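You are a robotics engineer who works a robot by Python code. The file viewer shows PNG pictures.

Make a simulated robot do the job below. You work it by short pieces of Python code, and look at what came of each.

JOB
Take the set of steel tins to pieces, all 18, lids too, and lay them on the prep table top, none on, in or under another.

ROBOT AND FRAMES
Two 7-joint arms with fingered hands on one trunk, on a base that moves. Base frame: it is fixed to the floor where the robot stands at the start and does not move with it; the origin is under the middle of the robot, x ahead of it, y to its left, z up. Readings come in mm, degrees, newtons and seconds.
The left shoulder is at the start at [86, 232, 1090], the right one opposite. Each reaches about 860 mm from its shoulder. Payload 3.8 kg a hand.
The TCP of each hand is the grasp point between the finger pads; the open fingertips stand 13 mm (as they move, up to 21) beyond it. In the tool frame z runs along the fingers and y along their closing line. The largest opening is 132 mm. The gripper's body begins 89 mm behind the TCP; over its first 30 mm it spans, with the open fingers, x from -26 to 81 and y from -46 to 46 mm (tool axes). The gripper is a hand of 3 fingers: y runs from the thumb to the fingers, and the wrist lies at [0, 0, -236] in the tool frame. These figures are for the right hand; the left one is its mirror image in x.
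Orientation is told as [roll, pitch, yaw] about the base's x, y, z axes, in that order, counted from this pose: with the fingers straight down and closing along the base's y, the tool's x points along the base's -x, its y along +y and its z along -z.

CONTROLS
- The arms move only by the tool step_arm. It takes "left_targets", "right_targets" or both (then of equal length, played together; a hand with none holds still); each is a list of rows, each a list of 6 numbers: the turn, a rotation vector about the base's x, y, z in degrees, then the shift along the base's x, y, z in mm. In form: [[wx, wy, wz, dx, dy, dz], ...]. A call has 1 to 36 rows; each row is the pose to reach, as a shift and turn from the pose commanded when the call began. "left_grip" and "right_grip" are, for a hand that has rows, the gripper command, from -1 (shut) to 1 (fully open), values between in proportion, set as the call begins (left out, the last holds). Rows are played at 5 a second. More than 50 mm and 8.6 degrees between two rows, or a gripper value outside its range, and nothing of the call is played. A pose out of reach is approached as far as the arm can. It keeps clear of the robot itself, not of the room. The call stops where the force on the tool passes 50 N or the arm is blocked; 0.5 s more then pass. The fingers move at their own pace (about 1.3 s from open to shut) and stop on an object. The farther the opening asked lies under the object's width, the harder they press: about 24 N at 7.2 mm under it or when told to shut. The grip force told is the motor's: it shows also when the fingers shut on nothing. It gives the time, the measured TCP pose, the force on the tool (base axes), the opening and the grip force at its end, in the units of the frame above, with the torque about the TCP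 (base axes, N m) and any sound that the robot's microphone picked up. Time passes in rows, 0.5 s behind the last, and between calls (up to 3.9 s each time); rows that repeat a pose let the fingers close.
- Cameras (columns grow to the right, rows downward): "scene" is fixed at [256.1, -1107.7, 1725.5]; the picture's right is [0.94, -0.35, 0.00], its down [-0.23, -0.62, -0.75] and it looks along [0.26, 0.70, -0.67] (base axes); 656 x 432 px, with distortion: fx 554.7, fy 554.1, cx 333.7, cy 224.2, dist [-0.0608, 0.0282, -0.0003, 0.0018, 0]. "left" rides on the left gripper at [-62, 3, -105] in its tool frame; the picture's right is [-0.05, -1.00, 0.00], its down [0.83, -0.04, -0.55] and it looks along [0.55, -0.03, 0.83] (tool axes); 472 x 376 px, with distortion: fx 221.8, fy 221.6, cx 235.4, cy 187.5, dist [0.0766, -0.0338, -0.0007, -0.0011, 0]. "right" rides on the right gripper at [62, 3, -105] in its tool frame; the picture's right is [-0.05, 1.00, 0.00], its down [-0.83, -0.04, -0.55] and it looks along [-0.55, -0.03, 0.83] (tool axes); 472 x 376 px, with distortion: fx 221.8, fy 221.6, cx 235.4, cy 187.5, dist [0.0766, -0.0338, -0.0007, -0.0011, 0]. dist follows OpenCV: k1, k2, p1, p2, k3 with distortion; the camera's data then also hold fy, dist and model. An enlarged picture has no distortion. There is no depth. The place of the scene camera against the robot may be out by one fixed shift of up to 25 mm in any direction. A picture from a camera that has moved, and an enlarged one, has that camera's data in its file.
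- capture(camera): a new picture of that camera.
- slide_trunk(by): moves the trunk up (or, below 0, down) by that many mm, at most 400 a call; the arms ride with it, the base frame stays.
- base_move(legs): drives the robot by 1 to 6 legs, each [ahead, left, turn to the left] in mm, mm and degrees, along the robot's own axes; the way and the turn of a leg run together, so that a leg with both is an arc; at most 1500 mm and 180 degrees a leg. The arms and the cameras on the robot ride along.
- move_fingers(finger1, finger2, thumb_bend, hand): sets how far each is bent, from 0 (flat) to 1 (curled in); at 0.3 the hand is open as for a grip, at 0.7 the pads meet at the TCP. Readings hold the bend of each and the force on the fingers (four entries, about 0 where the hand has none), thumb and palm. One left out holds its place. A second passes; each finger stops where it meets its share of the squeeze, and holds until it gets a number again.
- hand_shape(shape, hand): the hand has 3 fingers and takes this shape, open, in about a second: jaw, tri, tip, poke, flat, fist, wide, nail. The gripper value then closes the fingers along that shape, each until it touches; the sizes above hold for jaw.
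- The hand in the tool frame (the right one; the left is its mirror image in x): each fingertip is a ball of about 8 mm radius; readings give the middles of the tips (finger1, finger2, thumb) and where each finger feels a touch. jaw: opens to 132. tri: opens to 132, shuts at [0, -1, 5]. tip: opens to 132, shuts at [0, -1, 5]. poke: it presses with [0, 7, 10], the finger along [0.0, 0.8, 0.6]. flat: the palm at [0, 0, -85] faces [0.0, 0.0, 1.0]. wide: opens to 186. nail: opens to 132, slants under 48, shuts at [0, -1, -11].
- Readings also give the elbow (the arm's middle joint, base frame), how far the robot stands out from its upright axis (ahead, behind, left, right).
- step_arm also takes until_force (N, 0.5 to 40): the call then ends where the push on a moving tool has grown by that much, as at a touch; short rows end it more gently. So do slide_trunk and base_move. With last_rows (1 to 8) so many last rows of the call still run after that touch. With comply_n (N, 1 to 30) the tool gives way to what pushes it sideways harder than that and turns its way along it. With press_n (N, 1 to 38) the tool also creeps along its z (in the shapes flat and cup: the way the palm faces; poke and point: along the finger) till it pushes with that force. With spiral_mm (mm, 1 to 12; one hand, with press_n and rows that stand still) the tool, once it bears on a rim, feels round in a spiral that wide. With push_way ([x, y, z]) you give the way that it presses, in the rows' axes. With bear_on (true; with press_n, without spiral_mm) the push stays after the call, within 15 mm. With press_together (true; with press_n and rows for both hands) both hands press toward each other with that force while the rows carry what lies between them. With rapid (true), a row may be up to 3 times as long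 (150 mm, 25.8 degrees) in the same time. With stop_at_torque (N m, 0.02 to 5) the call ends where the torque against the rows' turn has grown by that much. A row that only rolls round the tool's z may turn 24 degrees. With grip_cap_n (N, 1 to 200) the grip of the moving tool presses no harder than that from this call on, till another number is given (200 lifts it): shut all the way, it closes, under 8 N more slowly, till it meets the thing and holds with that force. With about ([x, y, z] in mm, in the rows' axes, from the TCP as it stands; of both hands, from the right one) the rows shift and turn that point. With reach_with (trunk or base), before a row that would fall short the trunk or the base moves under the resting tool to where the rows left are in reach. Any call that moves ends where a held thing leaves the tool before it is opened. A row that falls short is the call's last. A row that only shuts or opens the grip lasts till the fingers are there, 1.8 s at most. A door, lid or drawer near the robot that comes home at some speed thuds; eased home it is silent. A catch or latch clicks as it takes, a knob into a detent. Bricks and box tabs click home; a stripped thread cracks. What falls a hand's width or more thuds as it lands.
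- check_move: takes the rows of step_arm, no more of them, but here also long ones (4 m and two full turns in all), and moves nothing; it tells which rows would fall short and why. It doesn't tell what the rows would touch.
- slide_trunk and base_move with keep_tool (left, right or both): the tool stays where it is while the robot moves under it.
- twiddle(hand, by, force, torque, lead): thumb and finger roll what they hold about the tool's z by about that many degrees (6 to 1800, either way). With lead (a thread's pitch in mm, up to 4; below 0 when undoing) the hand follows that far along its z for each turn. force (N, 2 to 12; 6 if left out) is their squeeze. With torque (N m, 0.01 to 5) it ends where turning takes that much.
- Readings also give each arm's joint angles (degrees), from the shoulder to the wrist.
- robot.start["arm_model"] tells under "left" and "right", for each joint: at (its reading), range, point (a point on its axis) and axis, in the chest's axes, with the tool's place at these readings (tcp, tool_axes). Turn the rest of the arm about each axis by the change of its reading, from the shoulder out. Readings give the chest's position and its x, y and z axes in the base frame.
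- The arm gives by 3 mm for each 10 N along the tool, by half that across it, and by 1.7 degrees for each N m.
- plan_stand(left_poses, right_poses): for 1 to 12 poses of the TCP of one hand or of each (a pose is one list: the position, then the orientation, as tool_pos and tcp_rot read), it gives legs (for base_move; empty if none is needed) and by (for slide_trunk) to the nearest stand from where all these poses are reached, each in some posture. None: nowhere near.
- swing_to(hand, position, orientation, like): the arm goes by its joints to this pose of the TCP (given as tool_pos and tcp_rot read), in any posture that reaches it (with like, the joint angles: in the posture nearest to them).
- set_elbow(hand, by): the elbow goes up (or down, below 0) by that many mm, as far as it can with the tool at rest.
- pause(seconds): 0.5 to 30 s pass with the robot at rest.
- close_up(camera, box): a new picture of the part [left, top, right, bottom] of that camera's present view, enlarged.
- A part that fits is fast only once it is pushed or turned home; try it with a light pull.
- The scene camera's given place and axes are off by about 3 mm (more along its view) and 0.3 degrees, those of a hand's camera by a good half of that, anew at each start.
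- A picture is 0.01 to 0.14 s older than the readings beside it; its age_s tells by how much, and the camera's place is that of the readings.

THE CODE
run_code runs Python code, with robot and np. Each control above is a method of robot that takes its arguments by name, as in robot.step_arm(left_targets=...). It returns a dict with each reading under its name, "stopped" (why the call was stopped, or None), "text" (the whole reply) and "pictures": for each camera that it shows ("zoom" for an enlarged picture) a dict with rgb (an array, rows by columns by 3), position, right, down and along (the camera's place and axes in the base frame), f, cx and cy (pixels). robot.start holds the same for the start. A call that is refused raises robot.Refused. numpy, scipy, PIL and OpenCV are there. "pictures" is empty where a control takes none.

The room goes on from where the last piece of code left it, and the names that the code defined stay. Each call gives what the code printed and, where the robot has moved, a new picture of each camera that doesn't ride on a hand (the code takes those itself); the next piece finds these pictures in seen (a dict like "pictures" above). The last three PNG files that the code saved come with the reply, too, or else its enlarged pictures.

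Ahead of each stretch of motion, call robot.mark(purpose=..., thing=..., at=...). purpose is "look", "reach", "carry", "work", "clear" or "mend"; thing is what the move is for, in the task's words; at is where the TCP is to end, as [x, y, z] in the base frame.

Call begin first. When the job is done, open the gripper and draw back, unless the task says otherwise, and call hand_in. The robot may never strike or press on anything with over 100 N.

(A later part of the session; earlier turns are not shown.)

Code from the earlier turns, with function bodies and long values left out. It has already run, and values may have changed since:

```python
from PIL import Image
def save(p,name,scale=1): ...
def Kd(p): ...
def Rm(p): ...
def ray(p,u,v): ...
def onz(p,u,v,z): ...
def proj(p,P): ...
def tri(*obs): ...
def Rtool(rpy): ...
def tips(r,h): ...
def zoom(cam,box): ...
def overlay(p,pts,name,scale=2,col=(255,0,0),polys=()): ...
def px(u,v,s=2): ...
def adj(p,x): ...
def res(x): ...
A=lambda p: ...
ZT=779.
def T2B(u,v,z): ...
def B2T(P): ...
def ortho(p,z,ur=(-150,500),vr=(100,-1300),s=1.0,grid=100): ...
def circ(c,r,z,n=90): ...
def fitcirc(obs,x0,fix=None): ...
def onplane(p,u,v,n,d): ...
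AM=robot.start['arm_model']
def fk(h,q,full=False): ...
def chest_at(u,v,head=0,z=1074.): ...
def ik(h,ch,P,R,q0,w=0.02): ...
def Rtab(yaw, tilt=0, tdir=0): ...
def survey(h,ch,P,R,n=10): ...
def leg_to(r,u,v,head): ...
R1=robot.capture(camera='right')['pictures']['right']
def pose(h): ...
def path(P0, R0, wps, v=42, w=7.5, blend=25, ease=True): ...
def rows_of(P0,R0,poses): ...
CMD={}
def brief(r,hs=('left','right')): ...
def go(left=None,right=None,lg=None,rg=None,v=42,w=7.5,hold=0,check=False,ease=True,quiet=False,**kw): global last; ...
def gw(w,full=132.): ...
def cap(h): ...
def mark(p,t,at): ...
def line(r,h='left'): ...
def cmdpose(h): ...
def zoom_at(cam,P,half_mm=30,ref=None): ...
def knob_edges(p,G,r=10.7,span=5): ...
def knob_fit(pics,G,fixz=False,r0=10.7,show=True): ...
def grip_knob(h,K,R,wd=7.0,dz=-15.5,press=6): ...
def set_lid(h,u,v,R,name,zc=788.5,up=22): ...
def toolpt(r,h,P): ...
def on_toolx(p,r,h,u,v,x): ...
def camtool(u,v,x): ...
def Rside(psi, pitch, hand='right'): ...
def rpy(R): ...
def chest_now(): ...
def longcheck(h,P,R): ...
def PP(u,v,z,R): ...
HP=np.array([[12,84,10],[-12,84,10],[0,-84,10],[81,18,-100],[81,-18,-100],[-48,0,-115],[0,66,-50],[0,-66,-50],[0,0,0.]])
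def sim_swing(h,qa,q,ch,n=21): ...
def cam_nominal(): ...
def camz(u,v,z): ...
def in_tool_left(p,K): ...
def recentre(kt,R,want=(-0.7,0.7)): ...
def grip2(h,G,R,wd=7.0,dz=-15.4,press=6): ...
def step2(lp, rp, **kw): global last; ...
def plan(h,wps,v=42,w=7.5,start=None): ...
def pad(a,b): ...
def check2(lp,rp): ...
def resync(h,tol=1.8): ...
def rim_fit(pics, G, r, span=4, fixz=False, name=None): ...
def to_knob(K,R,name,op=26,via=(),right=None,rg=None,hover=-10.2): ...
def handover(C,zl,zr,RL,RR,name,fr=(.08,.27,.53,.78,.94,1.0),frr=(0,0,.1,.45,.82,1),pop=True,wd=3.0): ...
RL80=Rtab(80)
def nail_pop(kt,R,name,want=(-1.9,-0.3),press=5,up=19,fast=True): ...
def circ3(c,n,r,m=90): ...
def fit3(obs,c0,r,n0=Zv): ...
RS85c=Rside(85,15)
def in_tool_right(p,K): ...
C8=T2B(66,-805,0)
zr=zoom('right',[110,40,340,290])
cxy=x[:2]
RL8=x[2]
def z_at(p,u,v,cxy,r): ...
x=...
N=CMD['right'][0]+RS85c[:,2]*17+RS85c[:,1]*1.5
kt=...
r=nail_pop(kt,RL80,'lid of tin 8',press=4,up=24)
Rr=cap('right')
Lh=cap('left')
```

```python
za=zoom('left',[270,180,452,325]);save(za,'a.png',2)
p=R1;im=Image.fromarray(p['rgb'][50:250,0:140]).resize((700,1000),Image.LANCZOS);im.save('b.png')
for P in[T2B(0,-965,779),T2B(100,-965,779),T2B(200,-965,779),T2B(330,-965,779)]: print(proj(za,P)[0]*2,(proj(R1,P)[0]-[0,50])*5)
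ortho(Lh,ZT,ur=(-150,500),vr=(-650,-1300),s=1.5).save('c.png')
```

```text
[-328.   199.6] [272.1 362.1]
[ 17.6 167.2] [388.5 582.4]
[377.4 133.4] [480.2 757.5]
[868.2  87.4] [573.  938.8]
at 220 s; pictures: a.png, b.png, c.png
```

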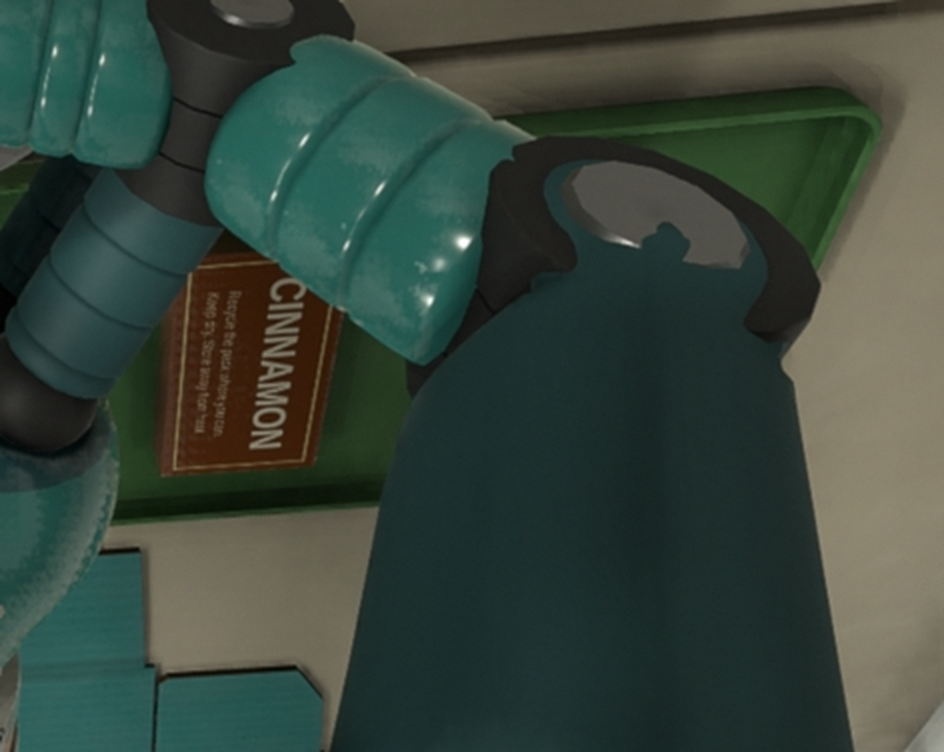

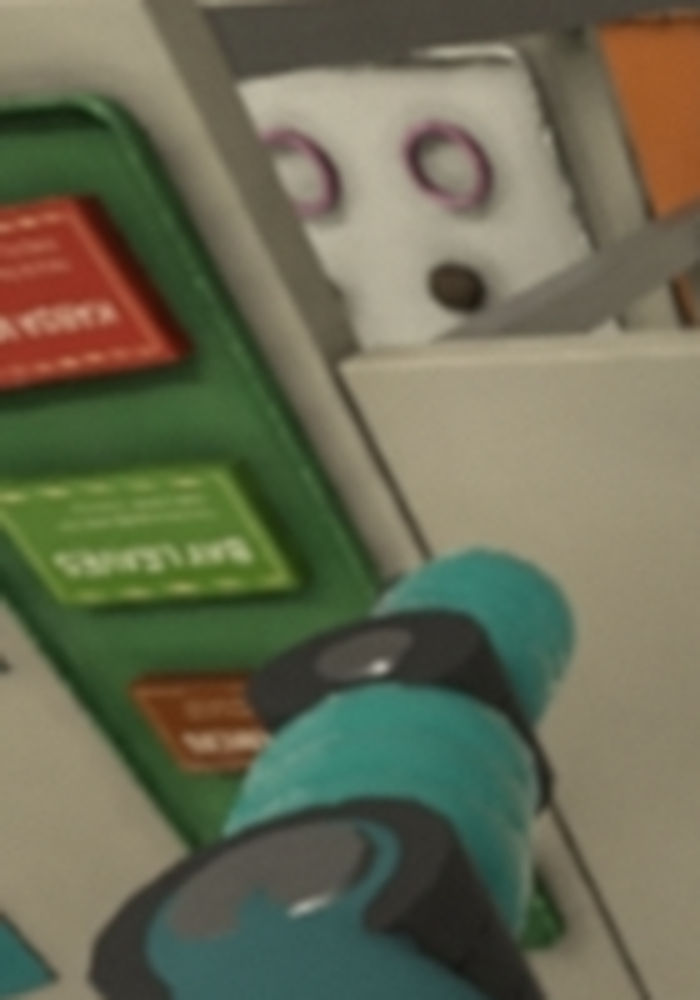

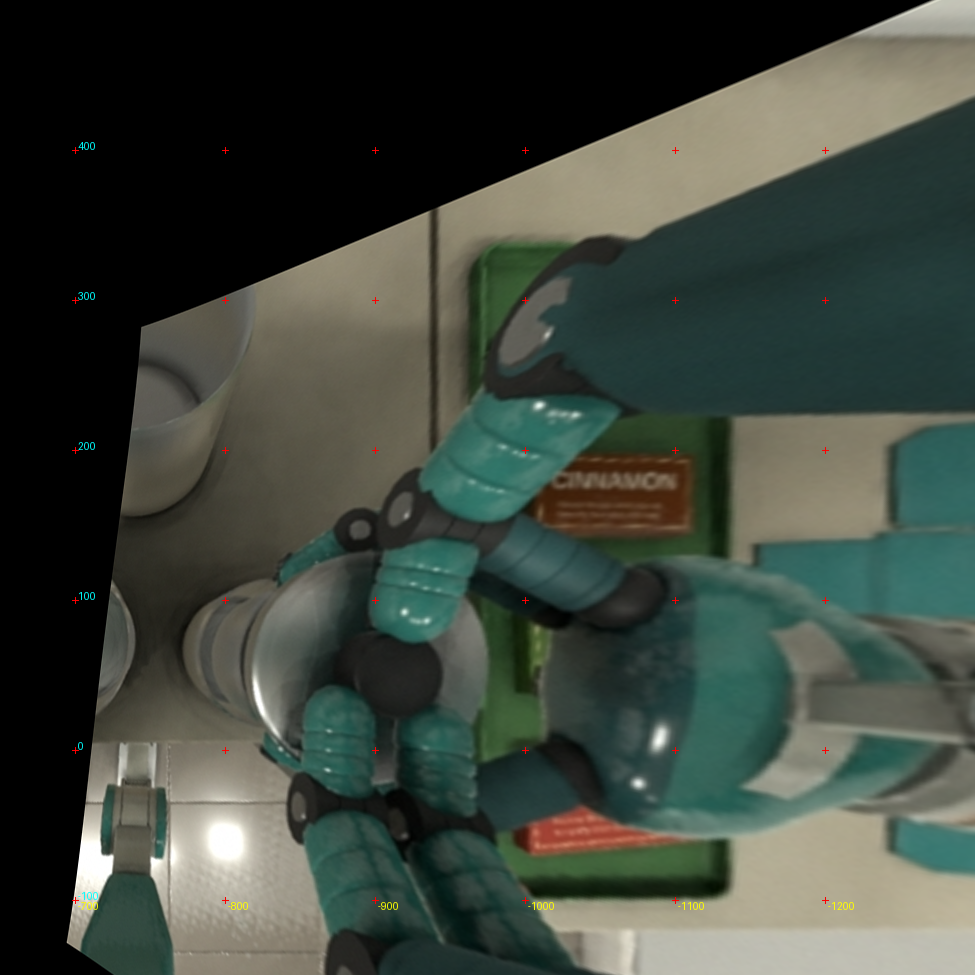

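```python
resync('right');resync('left')
RL15=Rtab(15);RS72=Rside(72,15)
Pl=CMD['left'][0].copy();Pr=CMD['right'][0].copy()
lp=plan('left',[(T2B(70,-775,945),RL80),(T2B(105,-640,948),Rtab(60)),(T2B(185,-475,938),Rtab(35)),(T2B(222,-455,840),Rtab(20)),(T2B(318,-490,815),RL15),(T2B(331,-545,796),RL15)],v=42)
rp=[(Pr,RS85c)]*2
rp+=plan('right',[(Pr+[0,0,16],RS85c),(T2B(160,-838,893),Rside(76,15)),(T2B(194,-841,860),RS72),(T2B(195,-841,810),RS72)],v=22,start=rp[-1])
lp,rp=pad(lp,rp)
if check2(lp,rp):
    mark('carry','tin 8 and its lid',T2B(195,-841,803))
    r=step2(lp,rp,left_grip=gw(9));brief(r)
    if r['stopped'] is None:
        r=go(left=[(T2B(331,-545,782),RL15)],v=6,until_force=2.5,quiet=True);line(r)
        r=go(left=[],lg=gw(28),right=[(T2B(195,-841,805),RS72)],v=3,quiet=True);line(r,'right')
        r=go(right=[(T2B(195,-841,797),RS72)],v=3,until_force=2.5,quiet=True);line(r);line(r,'right')
Rr=cap('right');save(Rr,'r.png',2);Lh=cap('left');save(Lh,'l.png',2)
```

```text
16 rows: ['every row is in reach']
left T [ 331.7 -545.   796.4] rot [0.2, 0.1, -5.3] F [0.7, 0.0, -0.3] M [-0.02, 0.06, 0.03] w 14.4 gf 13.0 ff [4.6, 6.5, 0.1, 0.1, 9.5, 0.0] 
    elbow [ 105.2 -352.  1056.3] q [103.2, 34.7, -71.5, 59.2, -95.8, 86.2, -28.7]
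right T [ 193.3 -840.4  810.4] rot [0.4, 74.7, -128.4] F [-0.1, -0.2, -0.8] M [-0.05, -0.01, 0.0] w 52.2 gf 24.7 ff [11.5, 11.2, 0.0, 0.1, 22.9, 0.1] 
    elbow [  -76.  -1159.3  1072.1] q [70.7, 86.6, -83.9, 100.4, 19.6, 40.5, 134.1]
  t 223.5 stopped None ["left joints allow a turn about the tool's z of: [140.0, -200.0]", "right joints allow a turn about the tool's z of: [50.0, -360.0]"]
left T [ 333.  -545.9  786.5] rot [0.1, 0.0, -5.3] F [0.1, -0.3, 0.3] M [-0.01, -0.05, -0.04] w 14.7 gf 16.7 ff [7.1, 8.2, 0.0, 0.0, 13.0, 0.0] 
    elbow [ 102.4 -354.8 1051.7] q [102.6, 34.2, -71.8, 58.3, -96.3, 85.3, -29.1]
  t 224.8 stopped stopped in row 4 (left hand): the force on the tool changed by as much as was asked; the commanded pose now lies on the row's line, as far along as the tool got ["left joints allow a turn about the tool's z of: [140.0, -200.0]", "stopped in row 4 (left hand): the force on the tool changed by as much as was asked; the commanded pose now lies on the row's line, as far along as the tool got"]
[ 333.  -545.9  786.5] mF None F [0.1, -0.3, 0.3] tips [[-12.1, 15.0, -11.3], [11.8, 14.4, -13.3], [0.0, -17.0, -11.6]] w 14.7 gf 16.7 [7.1, 8.2, 0.0, 0.0, 13.0, 0.0] stopped in row 4 (left hand): the force on the tool changed by as much as was asked; the commanded pose now lies on the row's line, as far along as the tool got []
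[ 194.1 -840.4  807.7] mF None F [0.1, -0.3, -0.8] tips [[11.8, 34.0, 4.5], [-11.5, 34.4, 5.3], [-0.4, -34.6, 4.0]] w 52.2 gf 23.9 [11.1, 12.0, 0.0, 0.1, 23.1, 0.0]  []
right T [ 194.7 -841.1  802.7] rot [0.7, 74.7, -128.1] F [0.1, 0.6, 0.9] M [-0.04, -0.03, -0.01] w 52.2 gf 24.1 ff [11.0, 12.2, 0.0, 0.0, 23.2, 0.0] 
    elbow [  -74.2 -1160.6  1065.4] q [69.9, 85.6, -83.8, 99.3, 19.7, 40.8, 133.2]
  t 227.2 stopped stopped in row 4 (right hand): the force on the tool changed by as much as was asked; the commanded pose now lies on the row's line, as far along as the tool got ["right joints allow a turn about the tool's z of: [50.0, -360.0]", "stopped in row 4 (right hand): the force on the tool changed by as much as was asked; the commanded pose now lies on the row's line, as far along as the tool got"]
[ 332.8 -545.9  786.4] mF None F [0.8, 1.3, 1.1] tips [[-12.5, 22.2, -10.9], [11.5, 22.2, -10.9], [-0.5, -24.5, -11.8]] w 28.2 gf 0.0 [0.0, 0.4, 0.0, 0.1, 0.0, 0.0] stopped in row 4 (right hand): the force on the tool changed by as much as was asked; the commanded pose now lies on the row's line, as far along as the tool got []
[ 194.7 -841.1  802.7] mF None F [0.1, 0.6, 0.9] tips [[11.8, 34.0, 4.5], [-11.5, 34.4, 5.3], [-0.4, -34.6, 4.0]] w 52.2 gf 24.1 [11.0, 12.2, 0.0, 0.0, 23.2, 0.0] stopped in row 4 (right hand): the force on the tool changed by as much as was asked; the commanded pose now lies on the row's line, as far along as the tool got []
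at 227 s; pictures: scene, r.png, l.png
```

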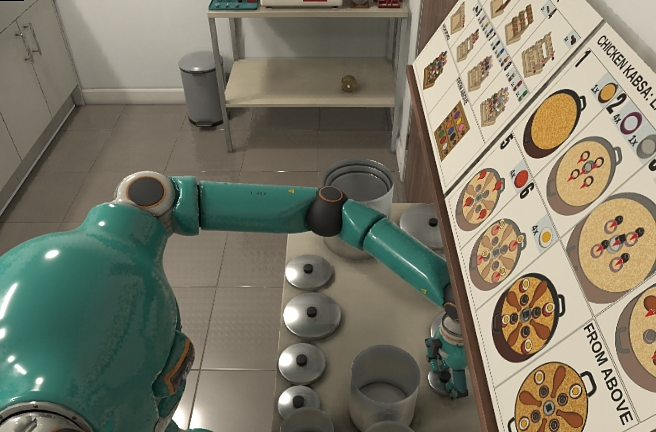

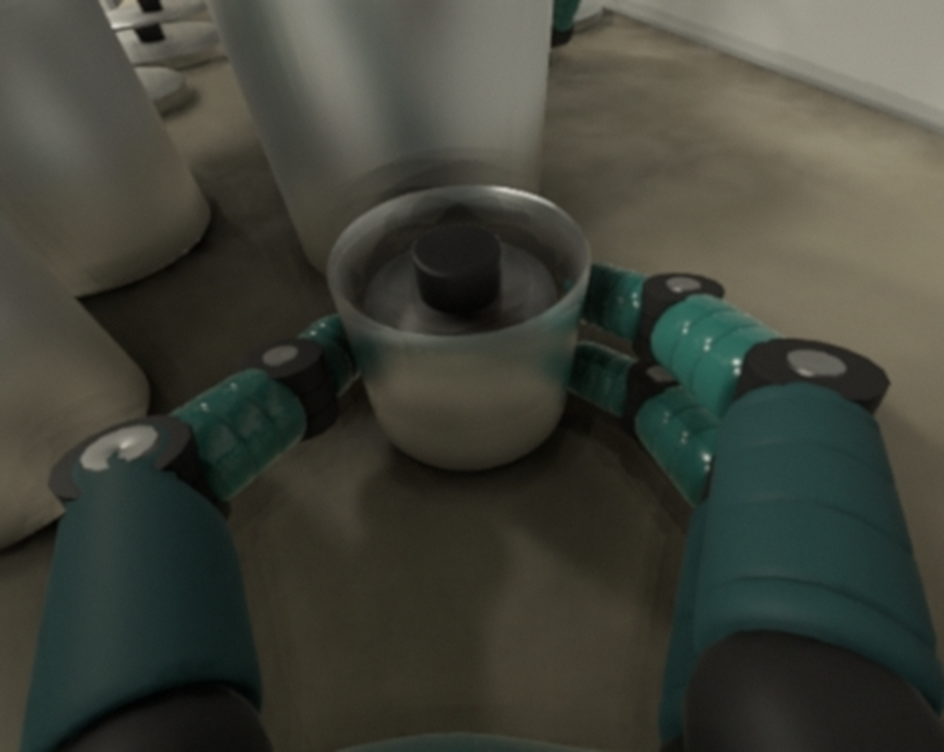

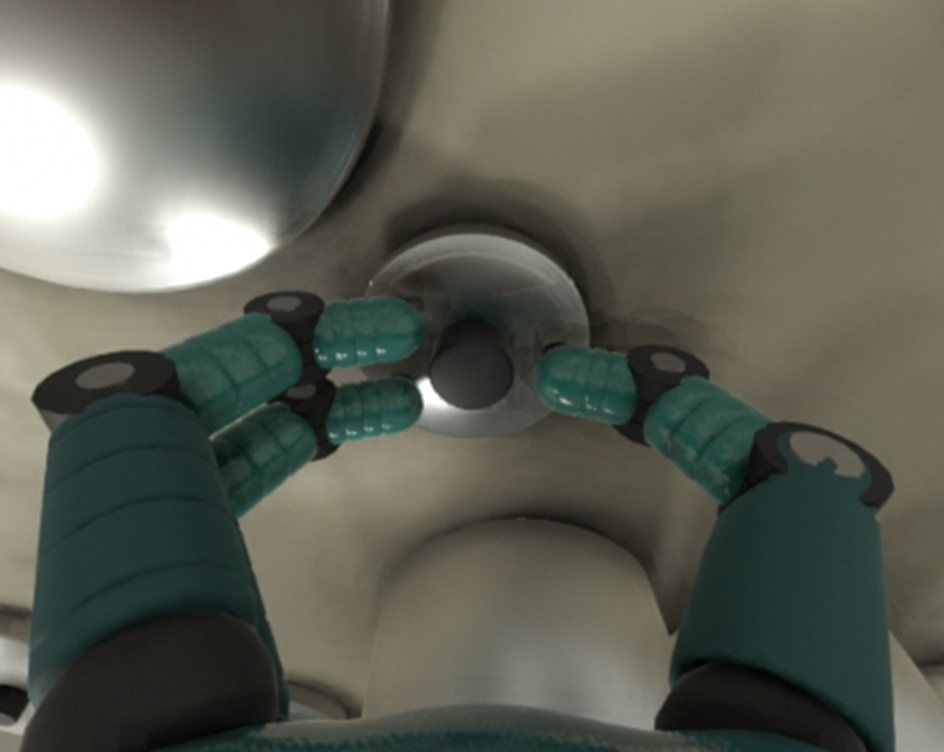

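```python
resync('left');resync('right')
RL72=Rtab(72);K9=T2B(197,-837,830)
mark('reach','tin 9',K9+[0,0,5])
wp=[(T2B(330,-543,815),RL15),(T2B(312,-490,822),RL15),(T2B(222,-458,845),Rtab(22)),(T2B(190,-490,945),Rtab(38)),(T2B(185,-690,948),Rtab(60)),(T2B(192,-790,935),RL72)]
c=go(left=wp+[(T2B(196,-832,890),RL72),(K9,RL72),(K9+[0,0,60],RL72),(T2B(128,-882,890),Rtab(78)),(T2B(128,-882,812),Rtab(78))],v=45,check=True)
r=go(left=wp,v=45,quiet=True);line(r)
last=robot.hand_shape(shape='jaw',hand='left');resync('left')
r=go(left=[(T2B(196,-832,900),RL72),(K9+[0,0,27],RL72)],lg=gw(24),v=16,hold=3);print(r['left_fingertips'])
zh=zoom_at('left',K9,28);Kl=knob_fit([zh],K9,r0=10.2);kt=in_tool_left(zh,Kl);print(kt)
zl2=zoom_at('left',K9,40);zr2=zoom_at('right',K9+[0,0,10],36);save(zl2,'a.png',2);save(zr2,'b.png',2)
```

```text
22 rows every row is in reach
left fingertips at the last pose, as now bent (base frame): [[365.0, -842.0, 824.0], [352.0, -863.0, 824.0], [397.0, -877.0, 825.0]]
[ 191.5 -790.5  934.9] mF None F [-0.2, -0.3, -0.7] tips [[-12.5, 22.2, -10.9], [11.5, 22.2, -10.9], [-0.5, -24.5, -11.8]] w 28.2 gf 0.1 [0.0, 0.0, 0.1, 0.0, 0.0, 0.1]  []
left T [ 196.9 -837.1  857.3] rot [-0.3, 0.1, 51.7] F [1.2, -0.4, -0.4] M [-0.03, -0.02, 0.0] w 24.1 gf 0.0 ff [0.0, 0.0, 0.0, 0.1, 0.1, 0.1] 
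    elbow [  62.6 -569.7 1099.8] q [121.1, -1.3, -74.5, 42.8, -89.7, 89.0, 51.3]
  t 234.1 stopped None ["left joints allow a turn about the tool's z of: [220.0, -120.0]"]
[[-12.2, 18.9, 5.3], [12.2, 18.6, 4.6], [0.1, -19.2, 4.4]]
knob T [ 198.  -833.3  831.4] r 10.2 med res 0.03
[-4.3 -1.5 26.1]
at 234 s; pictures: scene, k0.png, a.png, b.png
```

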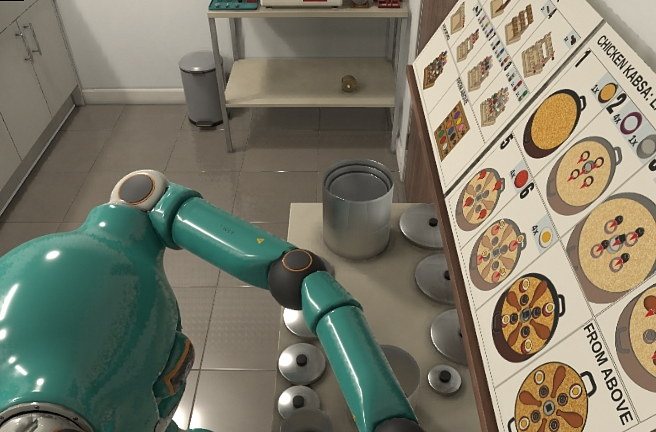

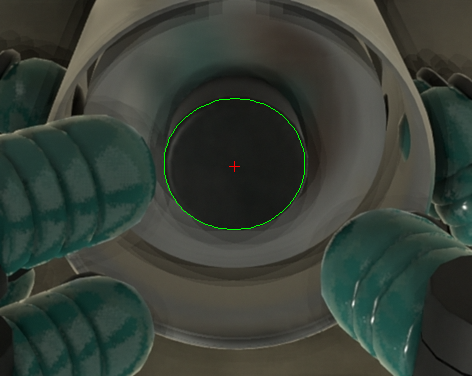

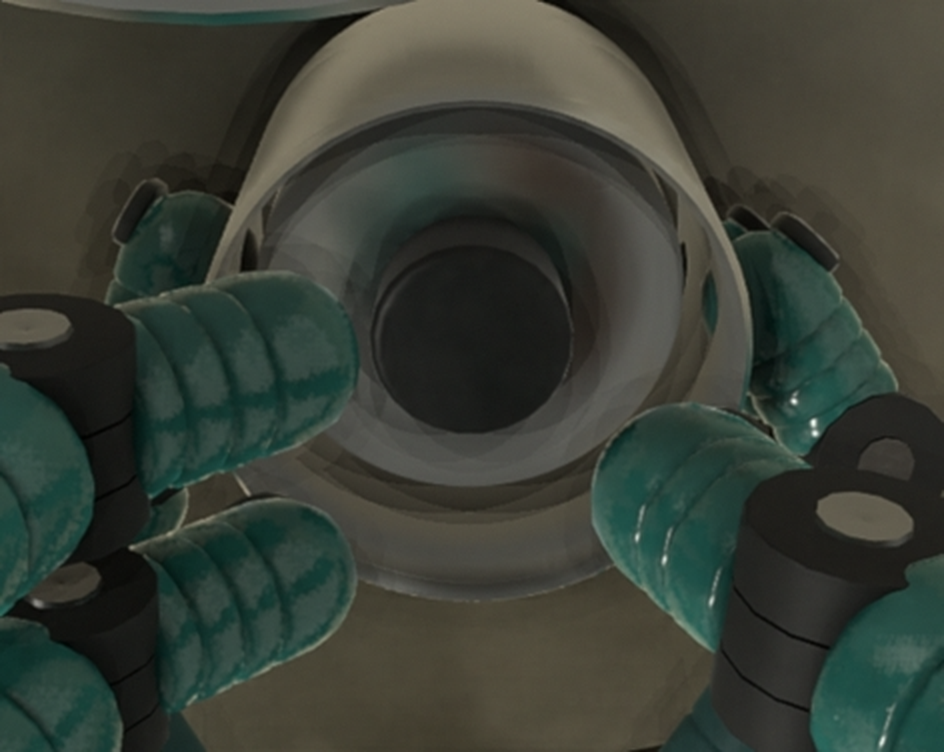

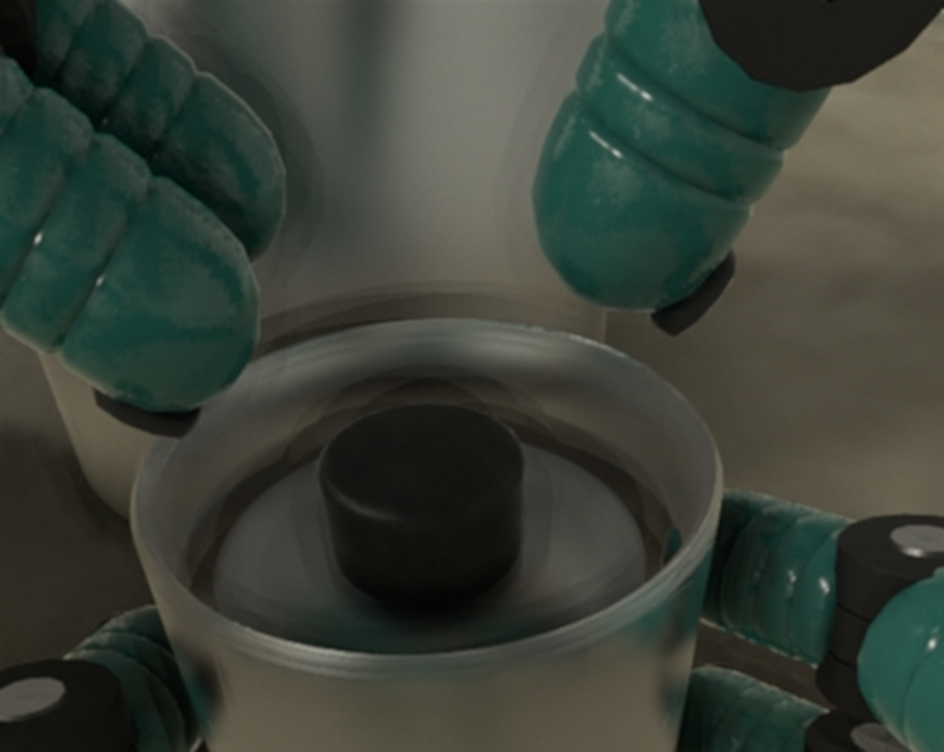

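```python
for z in(832,834):
    x,e=fitcirc([(zl2,*px(*q)) for q in[(213,285),(262,200),(340,135),(470,100),(600,130),(700,212),(751,340),(600,573),(470,602),(360,585),(240,480)]],[*K9[:2],28,0],fix=z);print('rim',z,in_tool_left(zl2,np.r_[x[:2],z]),x[2].round(2),round(e,2))
x,e=fitcirc([(zl2,*px(*q)) for q in[(470,134),(600,168),(660,235),(683,300),(650,410),(560,472),(470,486),(380,468),(290,215),(360,160)]],[*K9[:2],22,0],fix=819);print('lid9',in_tool_left(zl2,np.r_[x[:2],819]),x[2].round(2),round(e,2))
```

```text
rim 832 [-0.7 -2.2 25.5] 28.22 0.47
rim 834 [-1.6 -2.1 23.5] 27.78 0.46
lid9 [-1.7 -2.6 38.5] 21.93 1.56
at 234 s; pictures: none, as the robot has not moved
```

```python
resync('left')
d=recentre([-2.6,-1.9],RL72,want=(-0.8,-0.6));G9=np.r_[CMD['left'][0][:2]+d[:2],830];print(B2T(G9))
r=go(left=[(np.r_[G9[:2],848],RL72),(np.r_[G9[:2],829],RL72)],lg=gw(18.5),v=6,until_force=3,quiet=True);line(r)
zr2=zoom_at('right',K9+[0,0,6],36);save(zr2,'a.png',2)
r=go(left=[],lg=gw(10.5),hold=5,press_n=5,quiet=True);line(r)
zr2=zoom_at('right',K9+[0,0,6],36);save(zr2,'b.png',2)
zl2=zoom_at('left',K9,40);save(zl2,'c.png',2)
```

```text
[ 198.8 -835.7  830. ]
left T [ 197.3 -834.7  838.4] rot [-0.3, 0.1, 51.7] F [-0.2, -0.7, 2.7] M [0.0, 0.01, -0.02] w 17.6 gf 0.0 ff [1.2, 0.8, 0.0, 0.0, 1.2, 0.0] 
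    elbow [  61.1 -569.9 1085.3] q [119.4, -2.1, -75.6, 41.9, -90.5, 87.4, 50.7]
  t 235.9 stopped stopped in row 6 (left hand): the force on the tool changed by as much as was asked; the commanded pose now lies on the row's line, as far along as the tool got ["left joints allow a turn about the tool's z of: [220.0, -120.0]", "stopped in row 6 (left hand): the force on the tool changed by as much as was asked; the commanded pose now lies on the row's line, as far along as the tool got"]
[ 197.3 -834.7  838.4] mF None F [-0.2, -0.7, 2.7] tips [[-12.0, 16.1, 5.0], [12.3, 16.7, 4.6], [-0.1, -16.6, 4.3]] w 17.6 gf 0.0 [1.2, 0.8, 0.0, 0.0, 1.2, 0.0] stopped in row 6 (left hand): the force on the tool changed by as much as was asked; the commanded pose now lies on the row's line, as far along as the tool got []
[ 197.7 -834.2  836.6] mF [-0.36, 0.16, 5.43] F [-0.4, 0.0, 5.7] tips [[-11.8, 12.4, 4.4], [11.8, 11.1, 3.9], [-0.4, -8.7, 1.5]] w 13.9 gf 12.0 [3.2, 3.2, 0.0, 0.0, 10.1, 0.0]  []
at 238 s; pictures: scene, a.png, b.png, c.png
```

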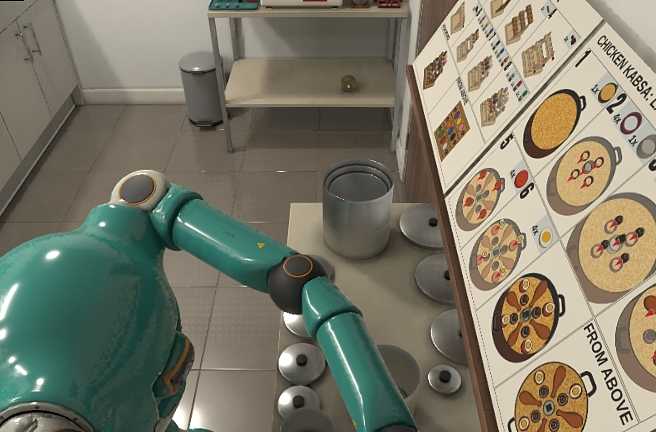

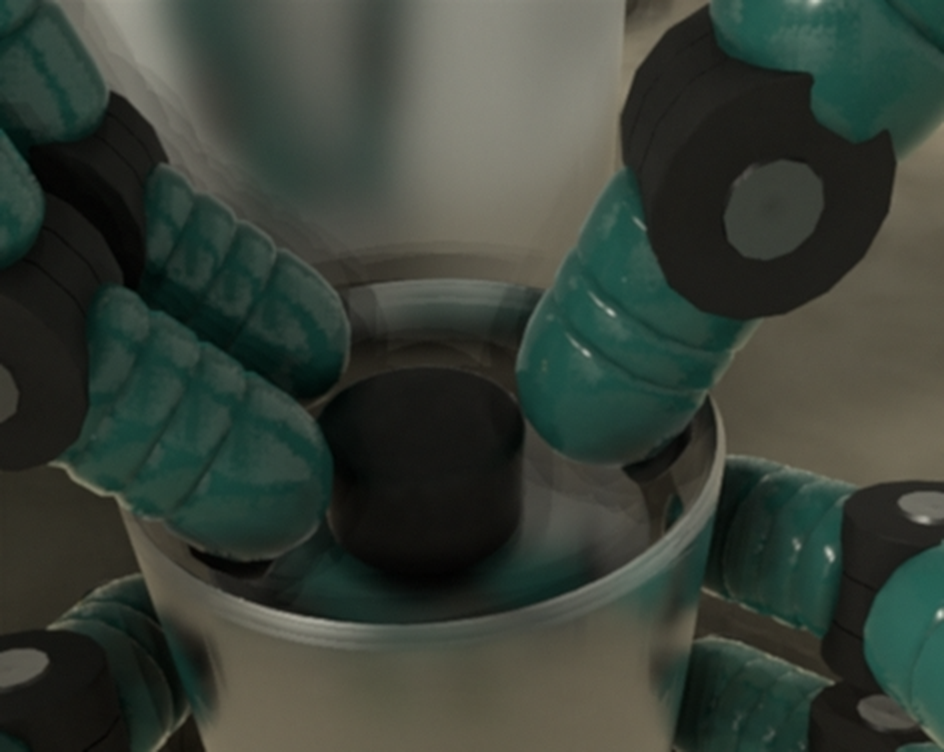

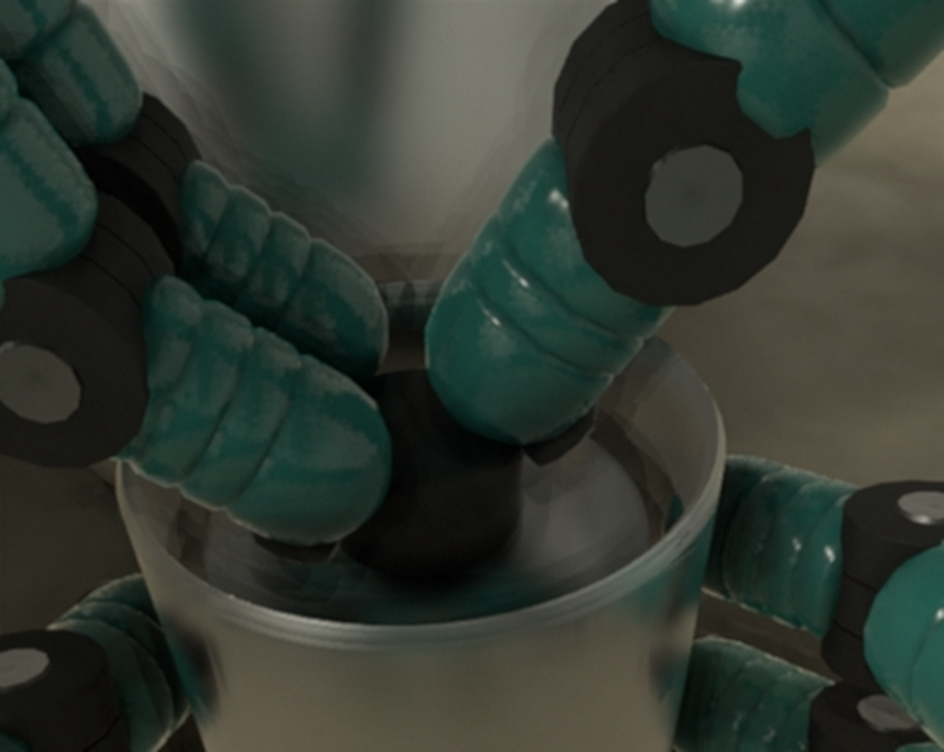

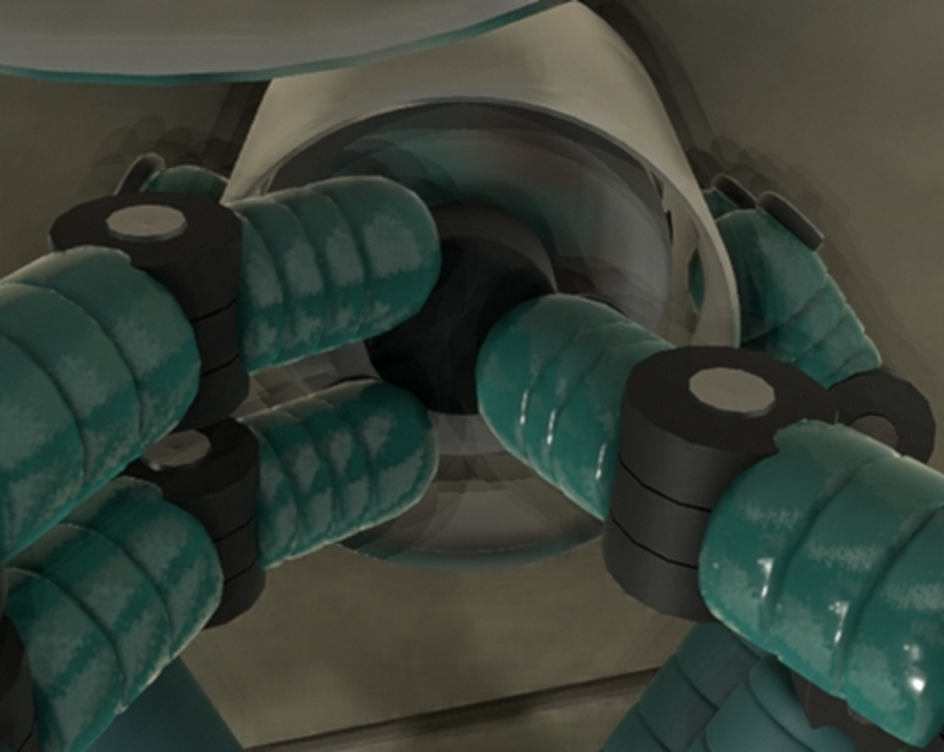

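```python
mark('mend','tin 9',G9+[0,0,5])
r=go(left=[],lg=gw(15.5),hold=5,press_n=3,quiet=True);line(r)
zr2=zoom_at('right',K9+[0,0,6],36);save(zr2,'a.png',2)
r=go(left=[],lg=gw(11),hold=4,press_n=4,grip_cap_n=4,quiet=True);line(r)
zr2=zoom_at('right',K9+[0,0,6],36);save(zr2,'b.png',2)
P,_=pose('left');CMD['left']=(np.r_[G9[:2],P[2]-0.4*r['left_contact_force'][2]],RL72)
mark('carry','tin 9',G9+[0,0,48])
r=go(left=[(CMD['left'][0]+[0,0,12],RL72)],v=4,hold=1,quiet=True);line(r)
zr3=zoom_at('right',K9+[0,0,6],36);save(zr3,'c.png',2)
```

```text
[ 197.4 -834.1  836.7] mF [-0.52, -0.12, 2.98] F [-0.2, -0.3, 1.9] tips [[-12.3, 15.1, 3.9], [11.7, 15.5, 5.8], [0.0, -17.1, 3.3]] w 16.0 gf 0.1 [2.2, 0.4, 0.0, 0.1, 1.8, 0.0]  []
[ 198.9 -833.9  835.7] mF [-0.29, -0.71, 3.85] F [-0.6, -0.7, 6.0] tips [[-12.8, 12.7, 4.7], [11.8, 12.7, 3.7], [0.8, -15.0, 2.5]] w 13.9 gf 4.0 [3.9, 1.0, 0.0, 0.0, 2.9, 0.0]  []
left T [ 197.5 -834.3  844.9] rot [-0.3, 0.1, 51.7] F [0.0, 0.0, -0.4] M [-0.01, 0.0, 0.0] w 10.0 gf 0.0 ff [0.0, 0.0, 0.0, 0.0, 0.0, 0.0] 
    elbow [  62.8 -563.7 1089.2] q [119.9, -1.5, -75.3, 42.6, -90.2, 87.8, 51.0]
  t 243.4 stopped stopped in row 5 (left hand): the held thing left the tool; the commanded pose is now the measured one ["left joints allow a turn about the tool's z of: [220.0, -120.0]", 'stopped in row 5 (left hand): the held thing left the tool; the commanded pose is now the measured one']
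[ 197.5 -834.3  844.9] mF None F [0.0, 0.0, -0.4] tips [[-12.8, 12.7, 4.7], [12.6, 13.8, 5.4], [-0.6, -14.3, 3.9]] w 10.0 gf 0.0 [0.0, 0.0, 0.0, 0.0, 0.0, 0.0] stopped in row 5 (left hand): the held thing left the tool; the commanded pose is now the measured one []
at 243 s; pictures: scene, a.png, b.png, c.png
```

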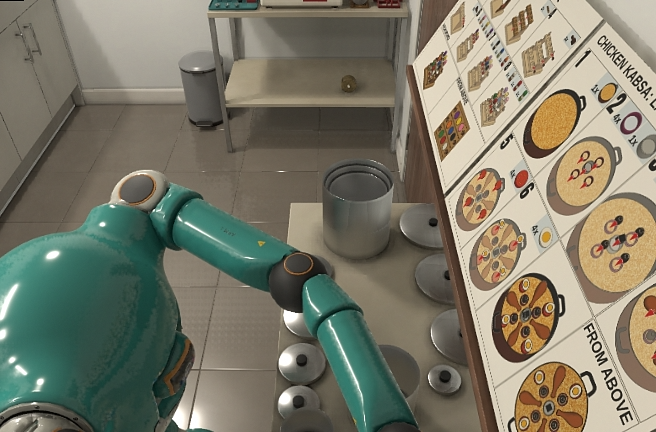

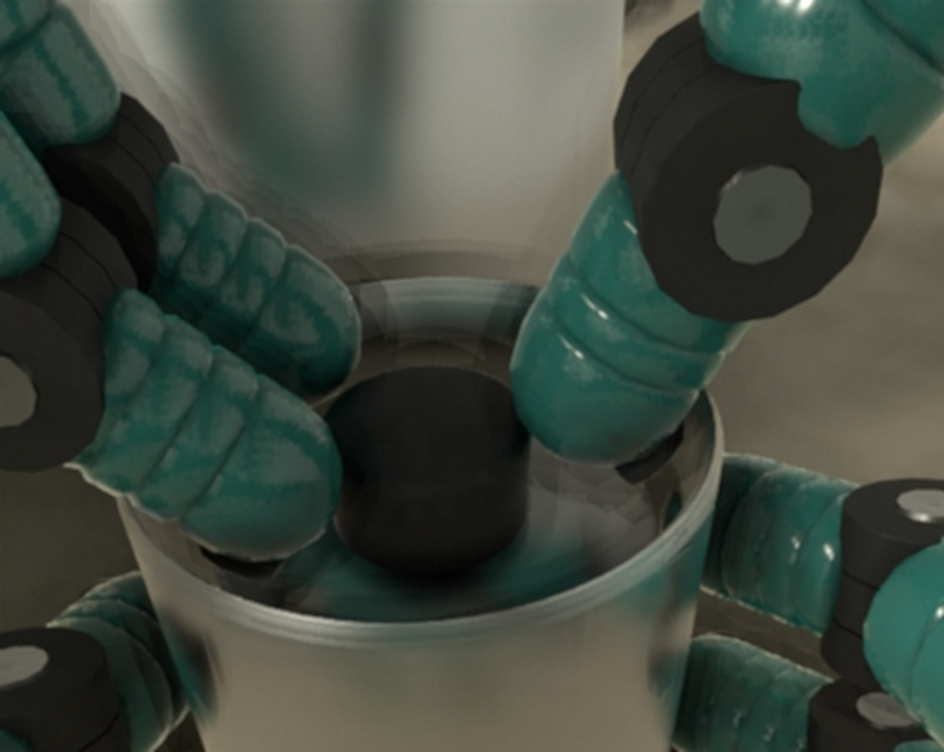

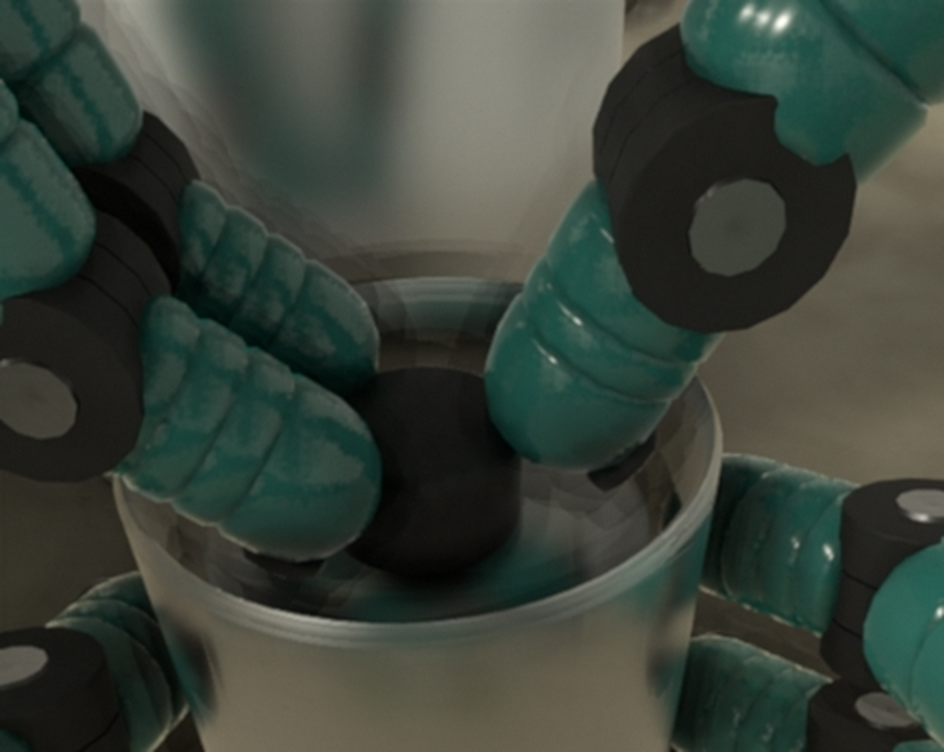

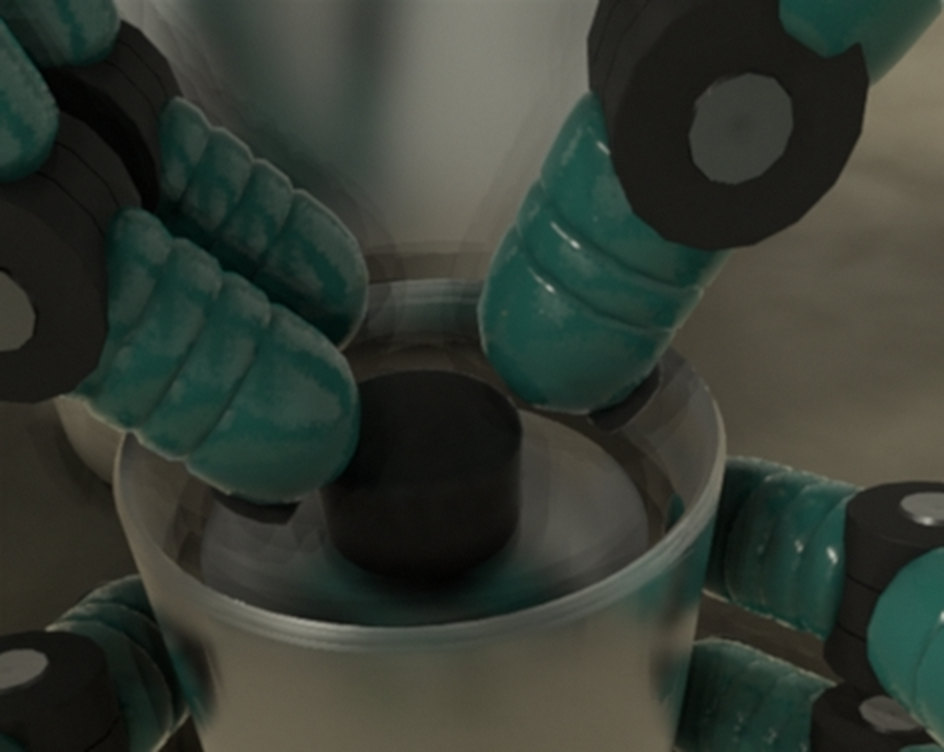

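```python
pl=cap('left');pr=cap('right');ps=cap('scene')
save(pl,'a.png',2);save(pr,'b.png',2);save(ps,'c.png',2)
```

```text
at 243 s; pictures: a.png, b.png, c.png
```

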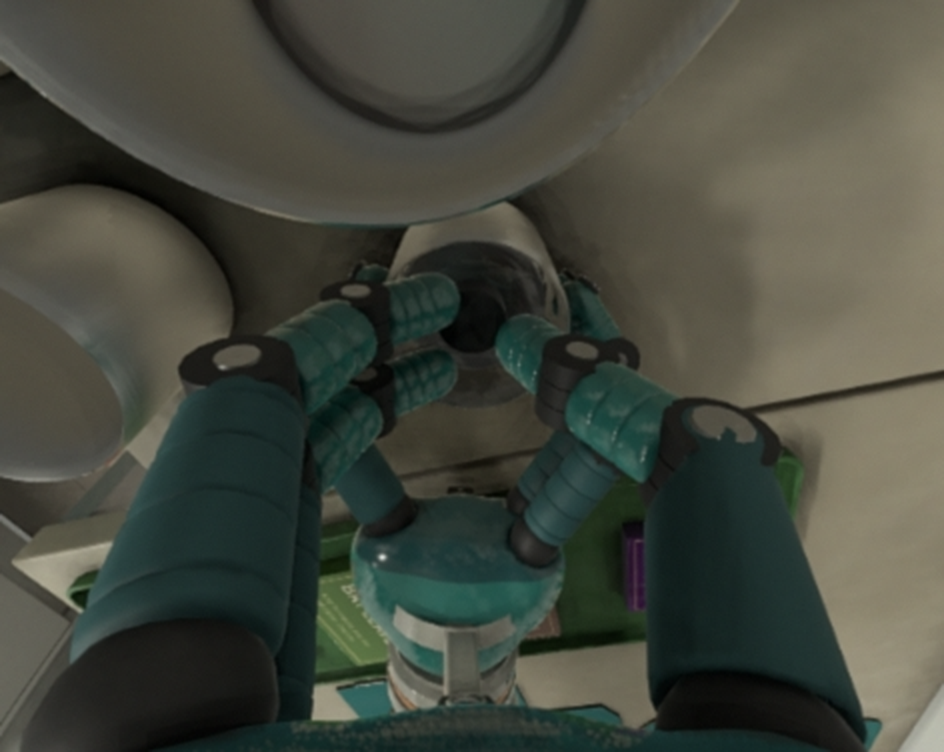

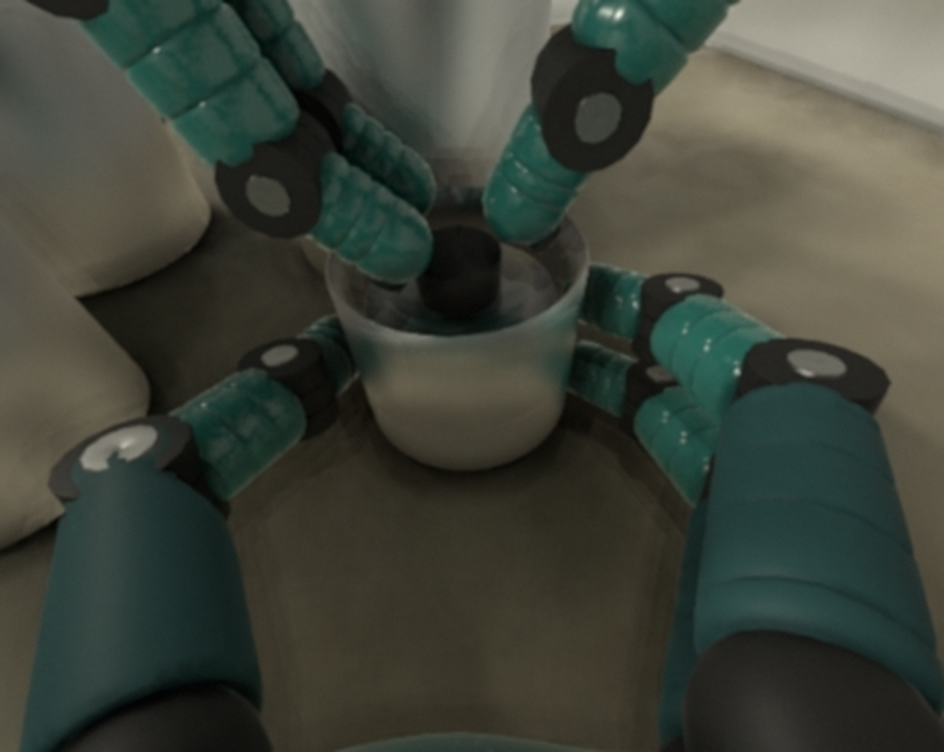

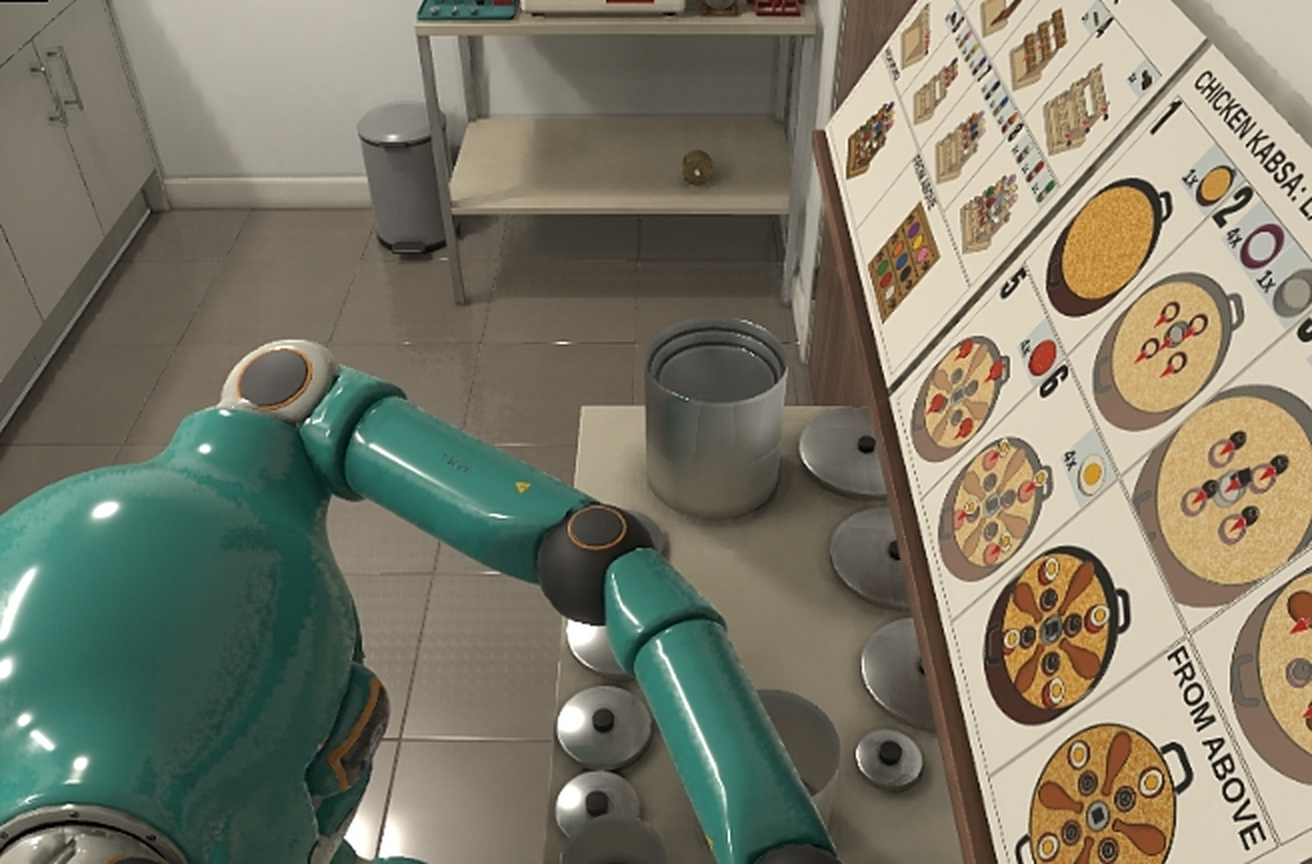

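```python
Cm=T2B(197,-836,832)
zr=zoom_at('right',Cm,40,ref=pr);zl=zoom_at('left',Cm,40,ref=pl)
overlay(zr,[Cm],'a.png',scale=1,polys=[circ(Cm,28,832)]);overlay(zl,[Cm],'b.png',scale=1,polys=[circ(Cm,28,832)])
print(zr['rgb'].shape,zl['rgb'].shape)
print(HP)
print(AM['left']['range'],AM['right']['range'])
```

```text
(376, 472, 3) (376, 472, 3)
[[  12.   84.   10.]
 [ -12.   84.   10.]
 [   0.  -84.   10.]
 [  81.   18. -100.]
 [  81.  -18. -100.]
 [ -48.    0. -115.]
 [   0.   66.  -50.]
 [   0.  -66.  -50.]
 [   0.    0.    0.]]
[[-66.0, 170.0], [-23.0, 147.0], [-147.0, 147.0], [2.0, 144.0], [-164.0, 164.0], [-115.0, 115.0], [-172.0, 172.0]] [[-66.0, 170.0], [-23.0, 147.0], [-147.0, 147.0], [2.0, 144.0], [-164.0, 164.0], [-115.0, 115.0], [-172.0, 172.0]]
at 243 s; pictures: a.png, b.png
```

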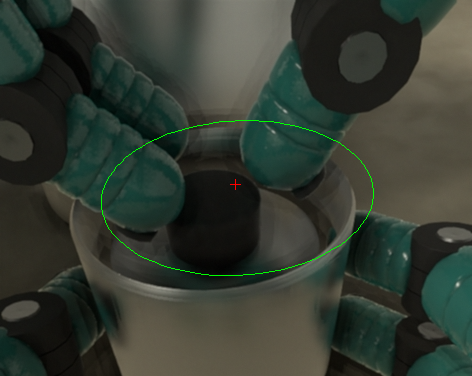

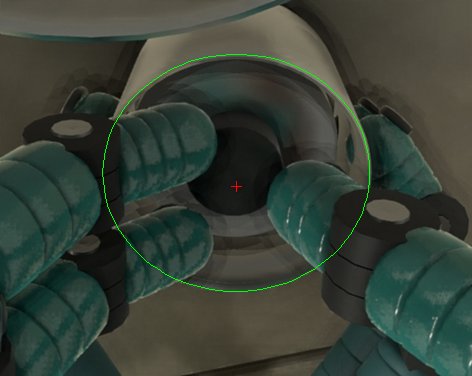

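```python
save(zr,'a.png',2);save(zl,'b.png',2)
```

```text
at 243 s; pictures: a.png, b.png
```

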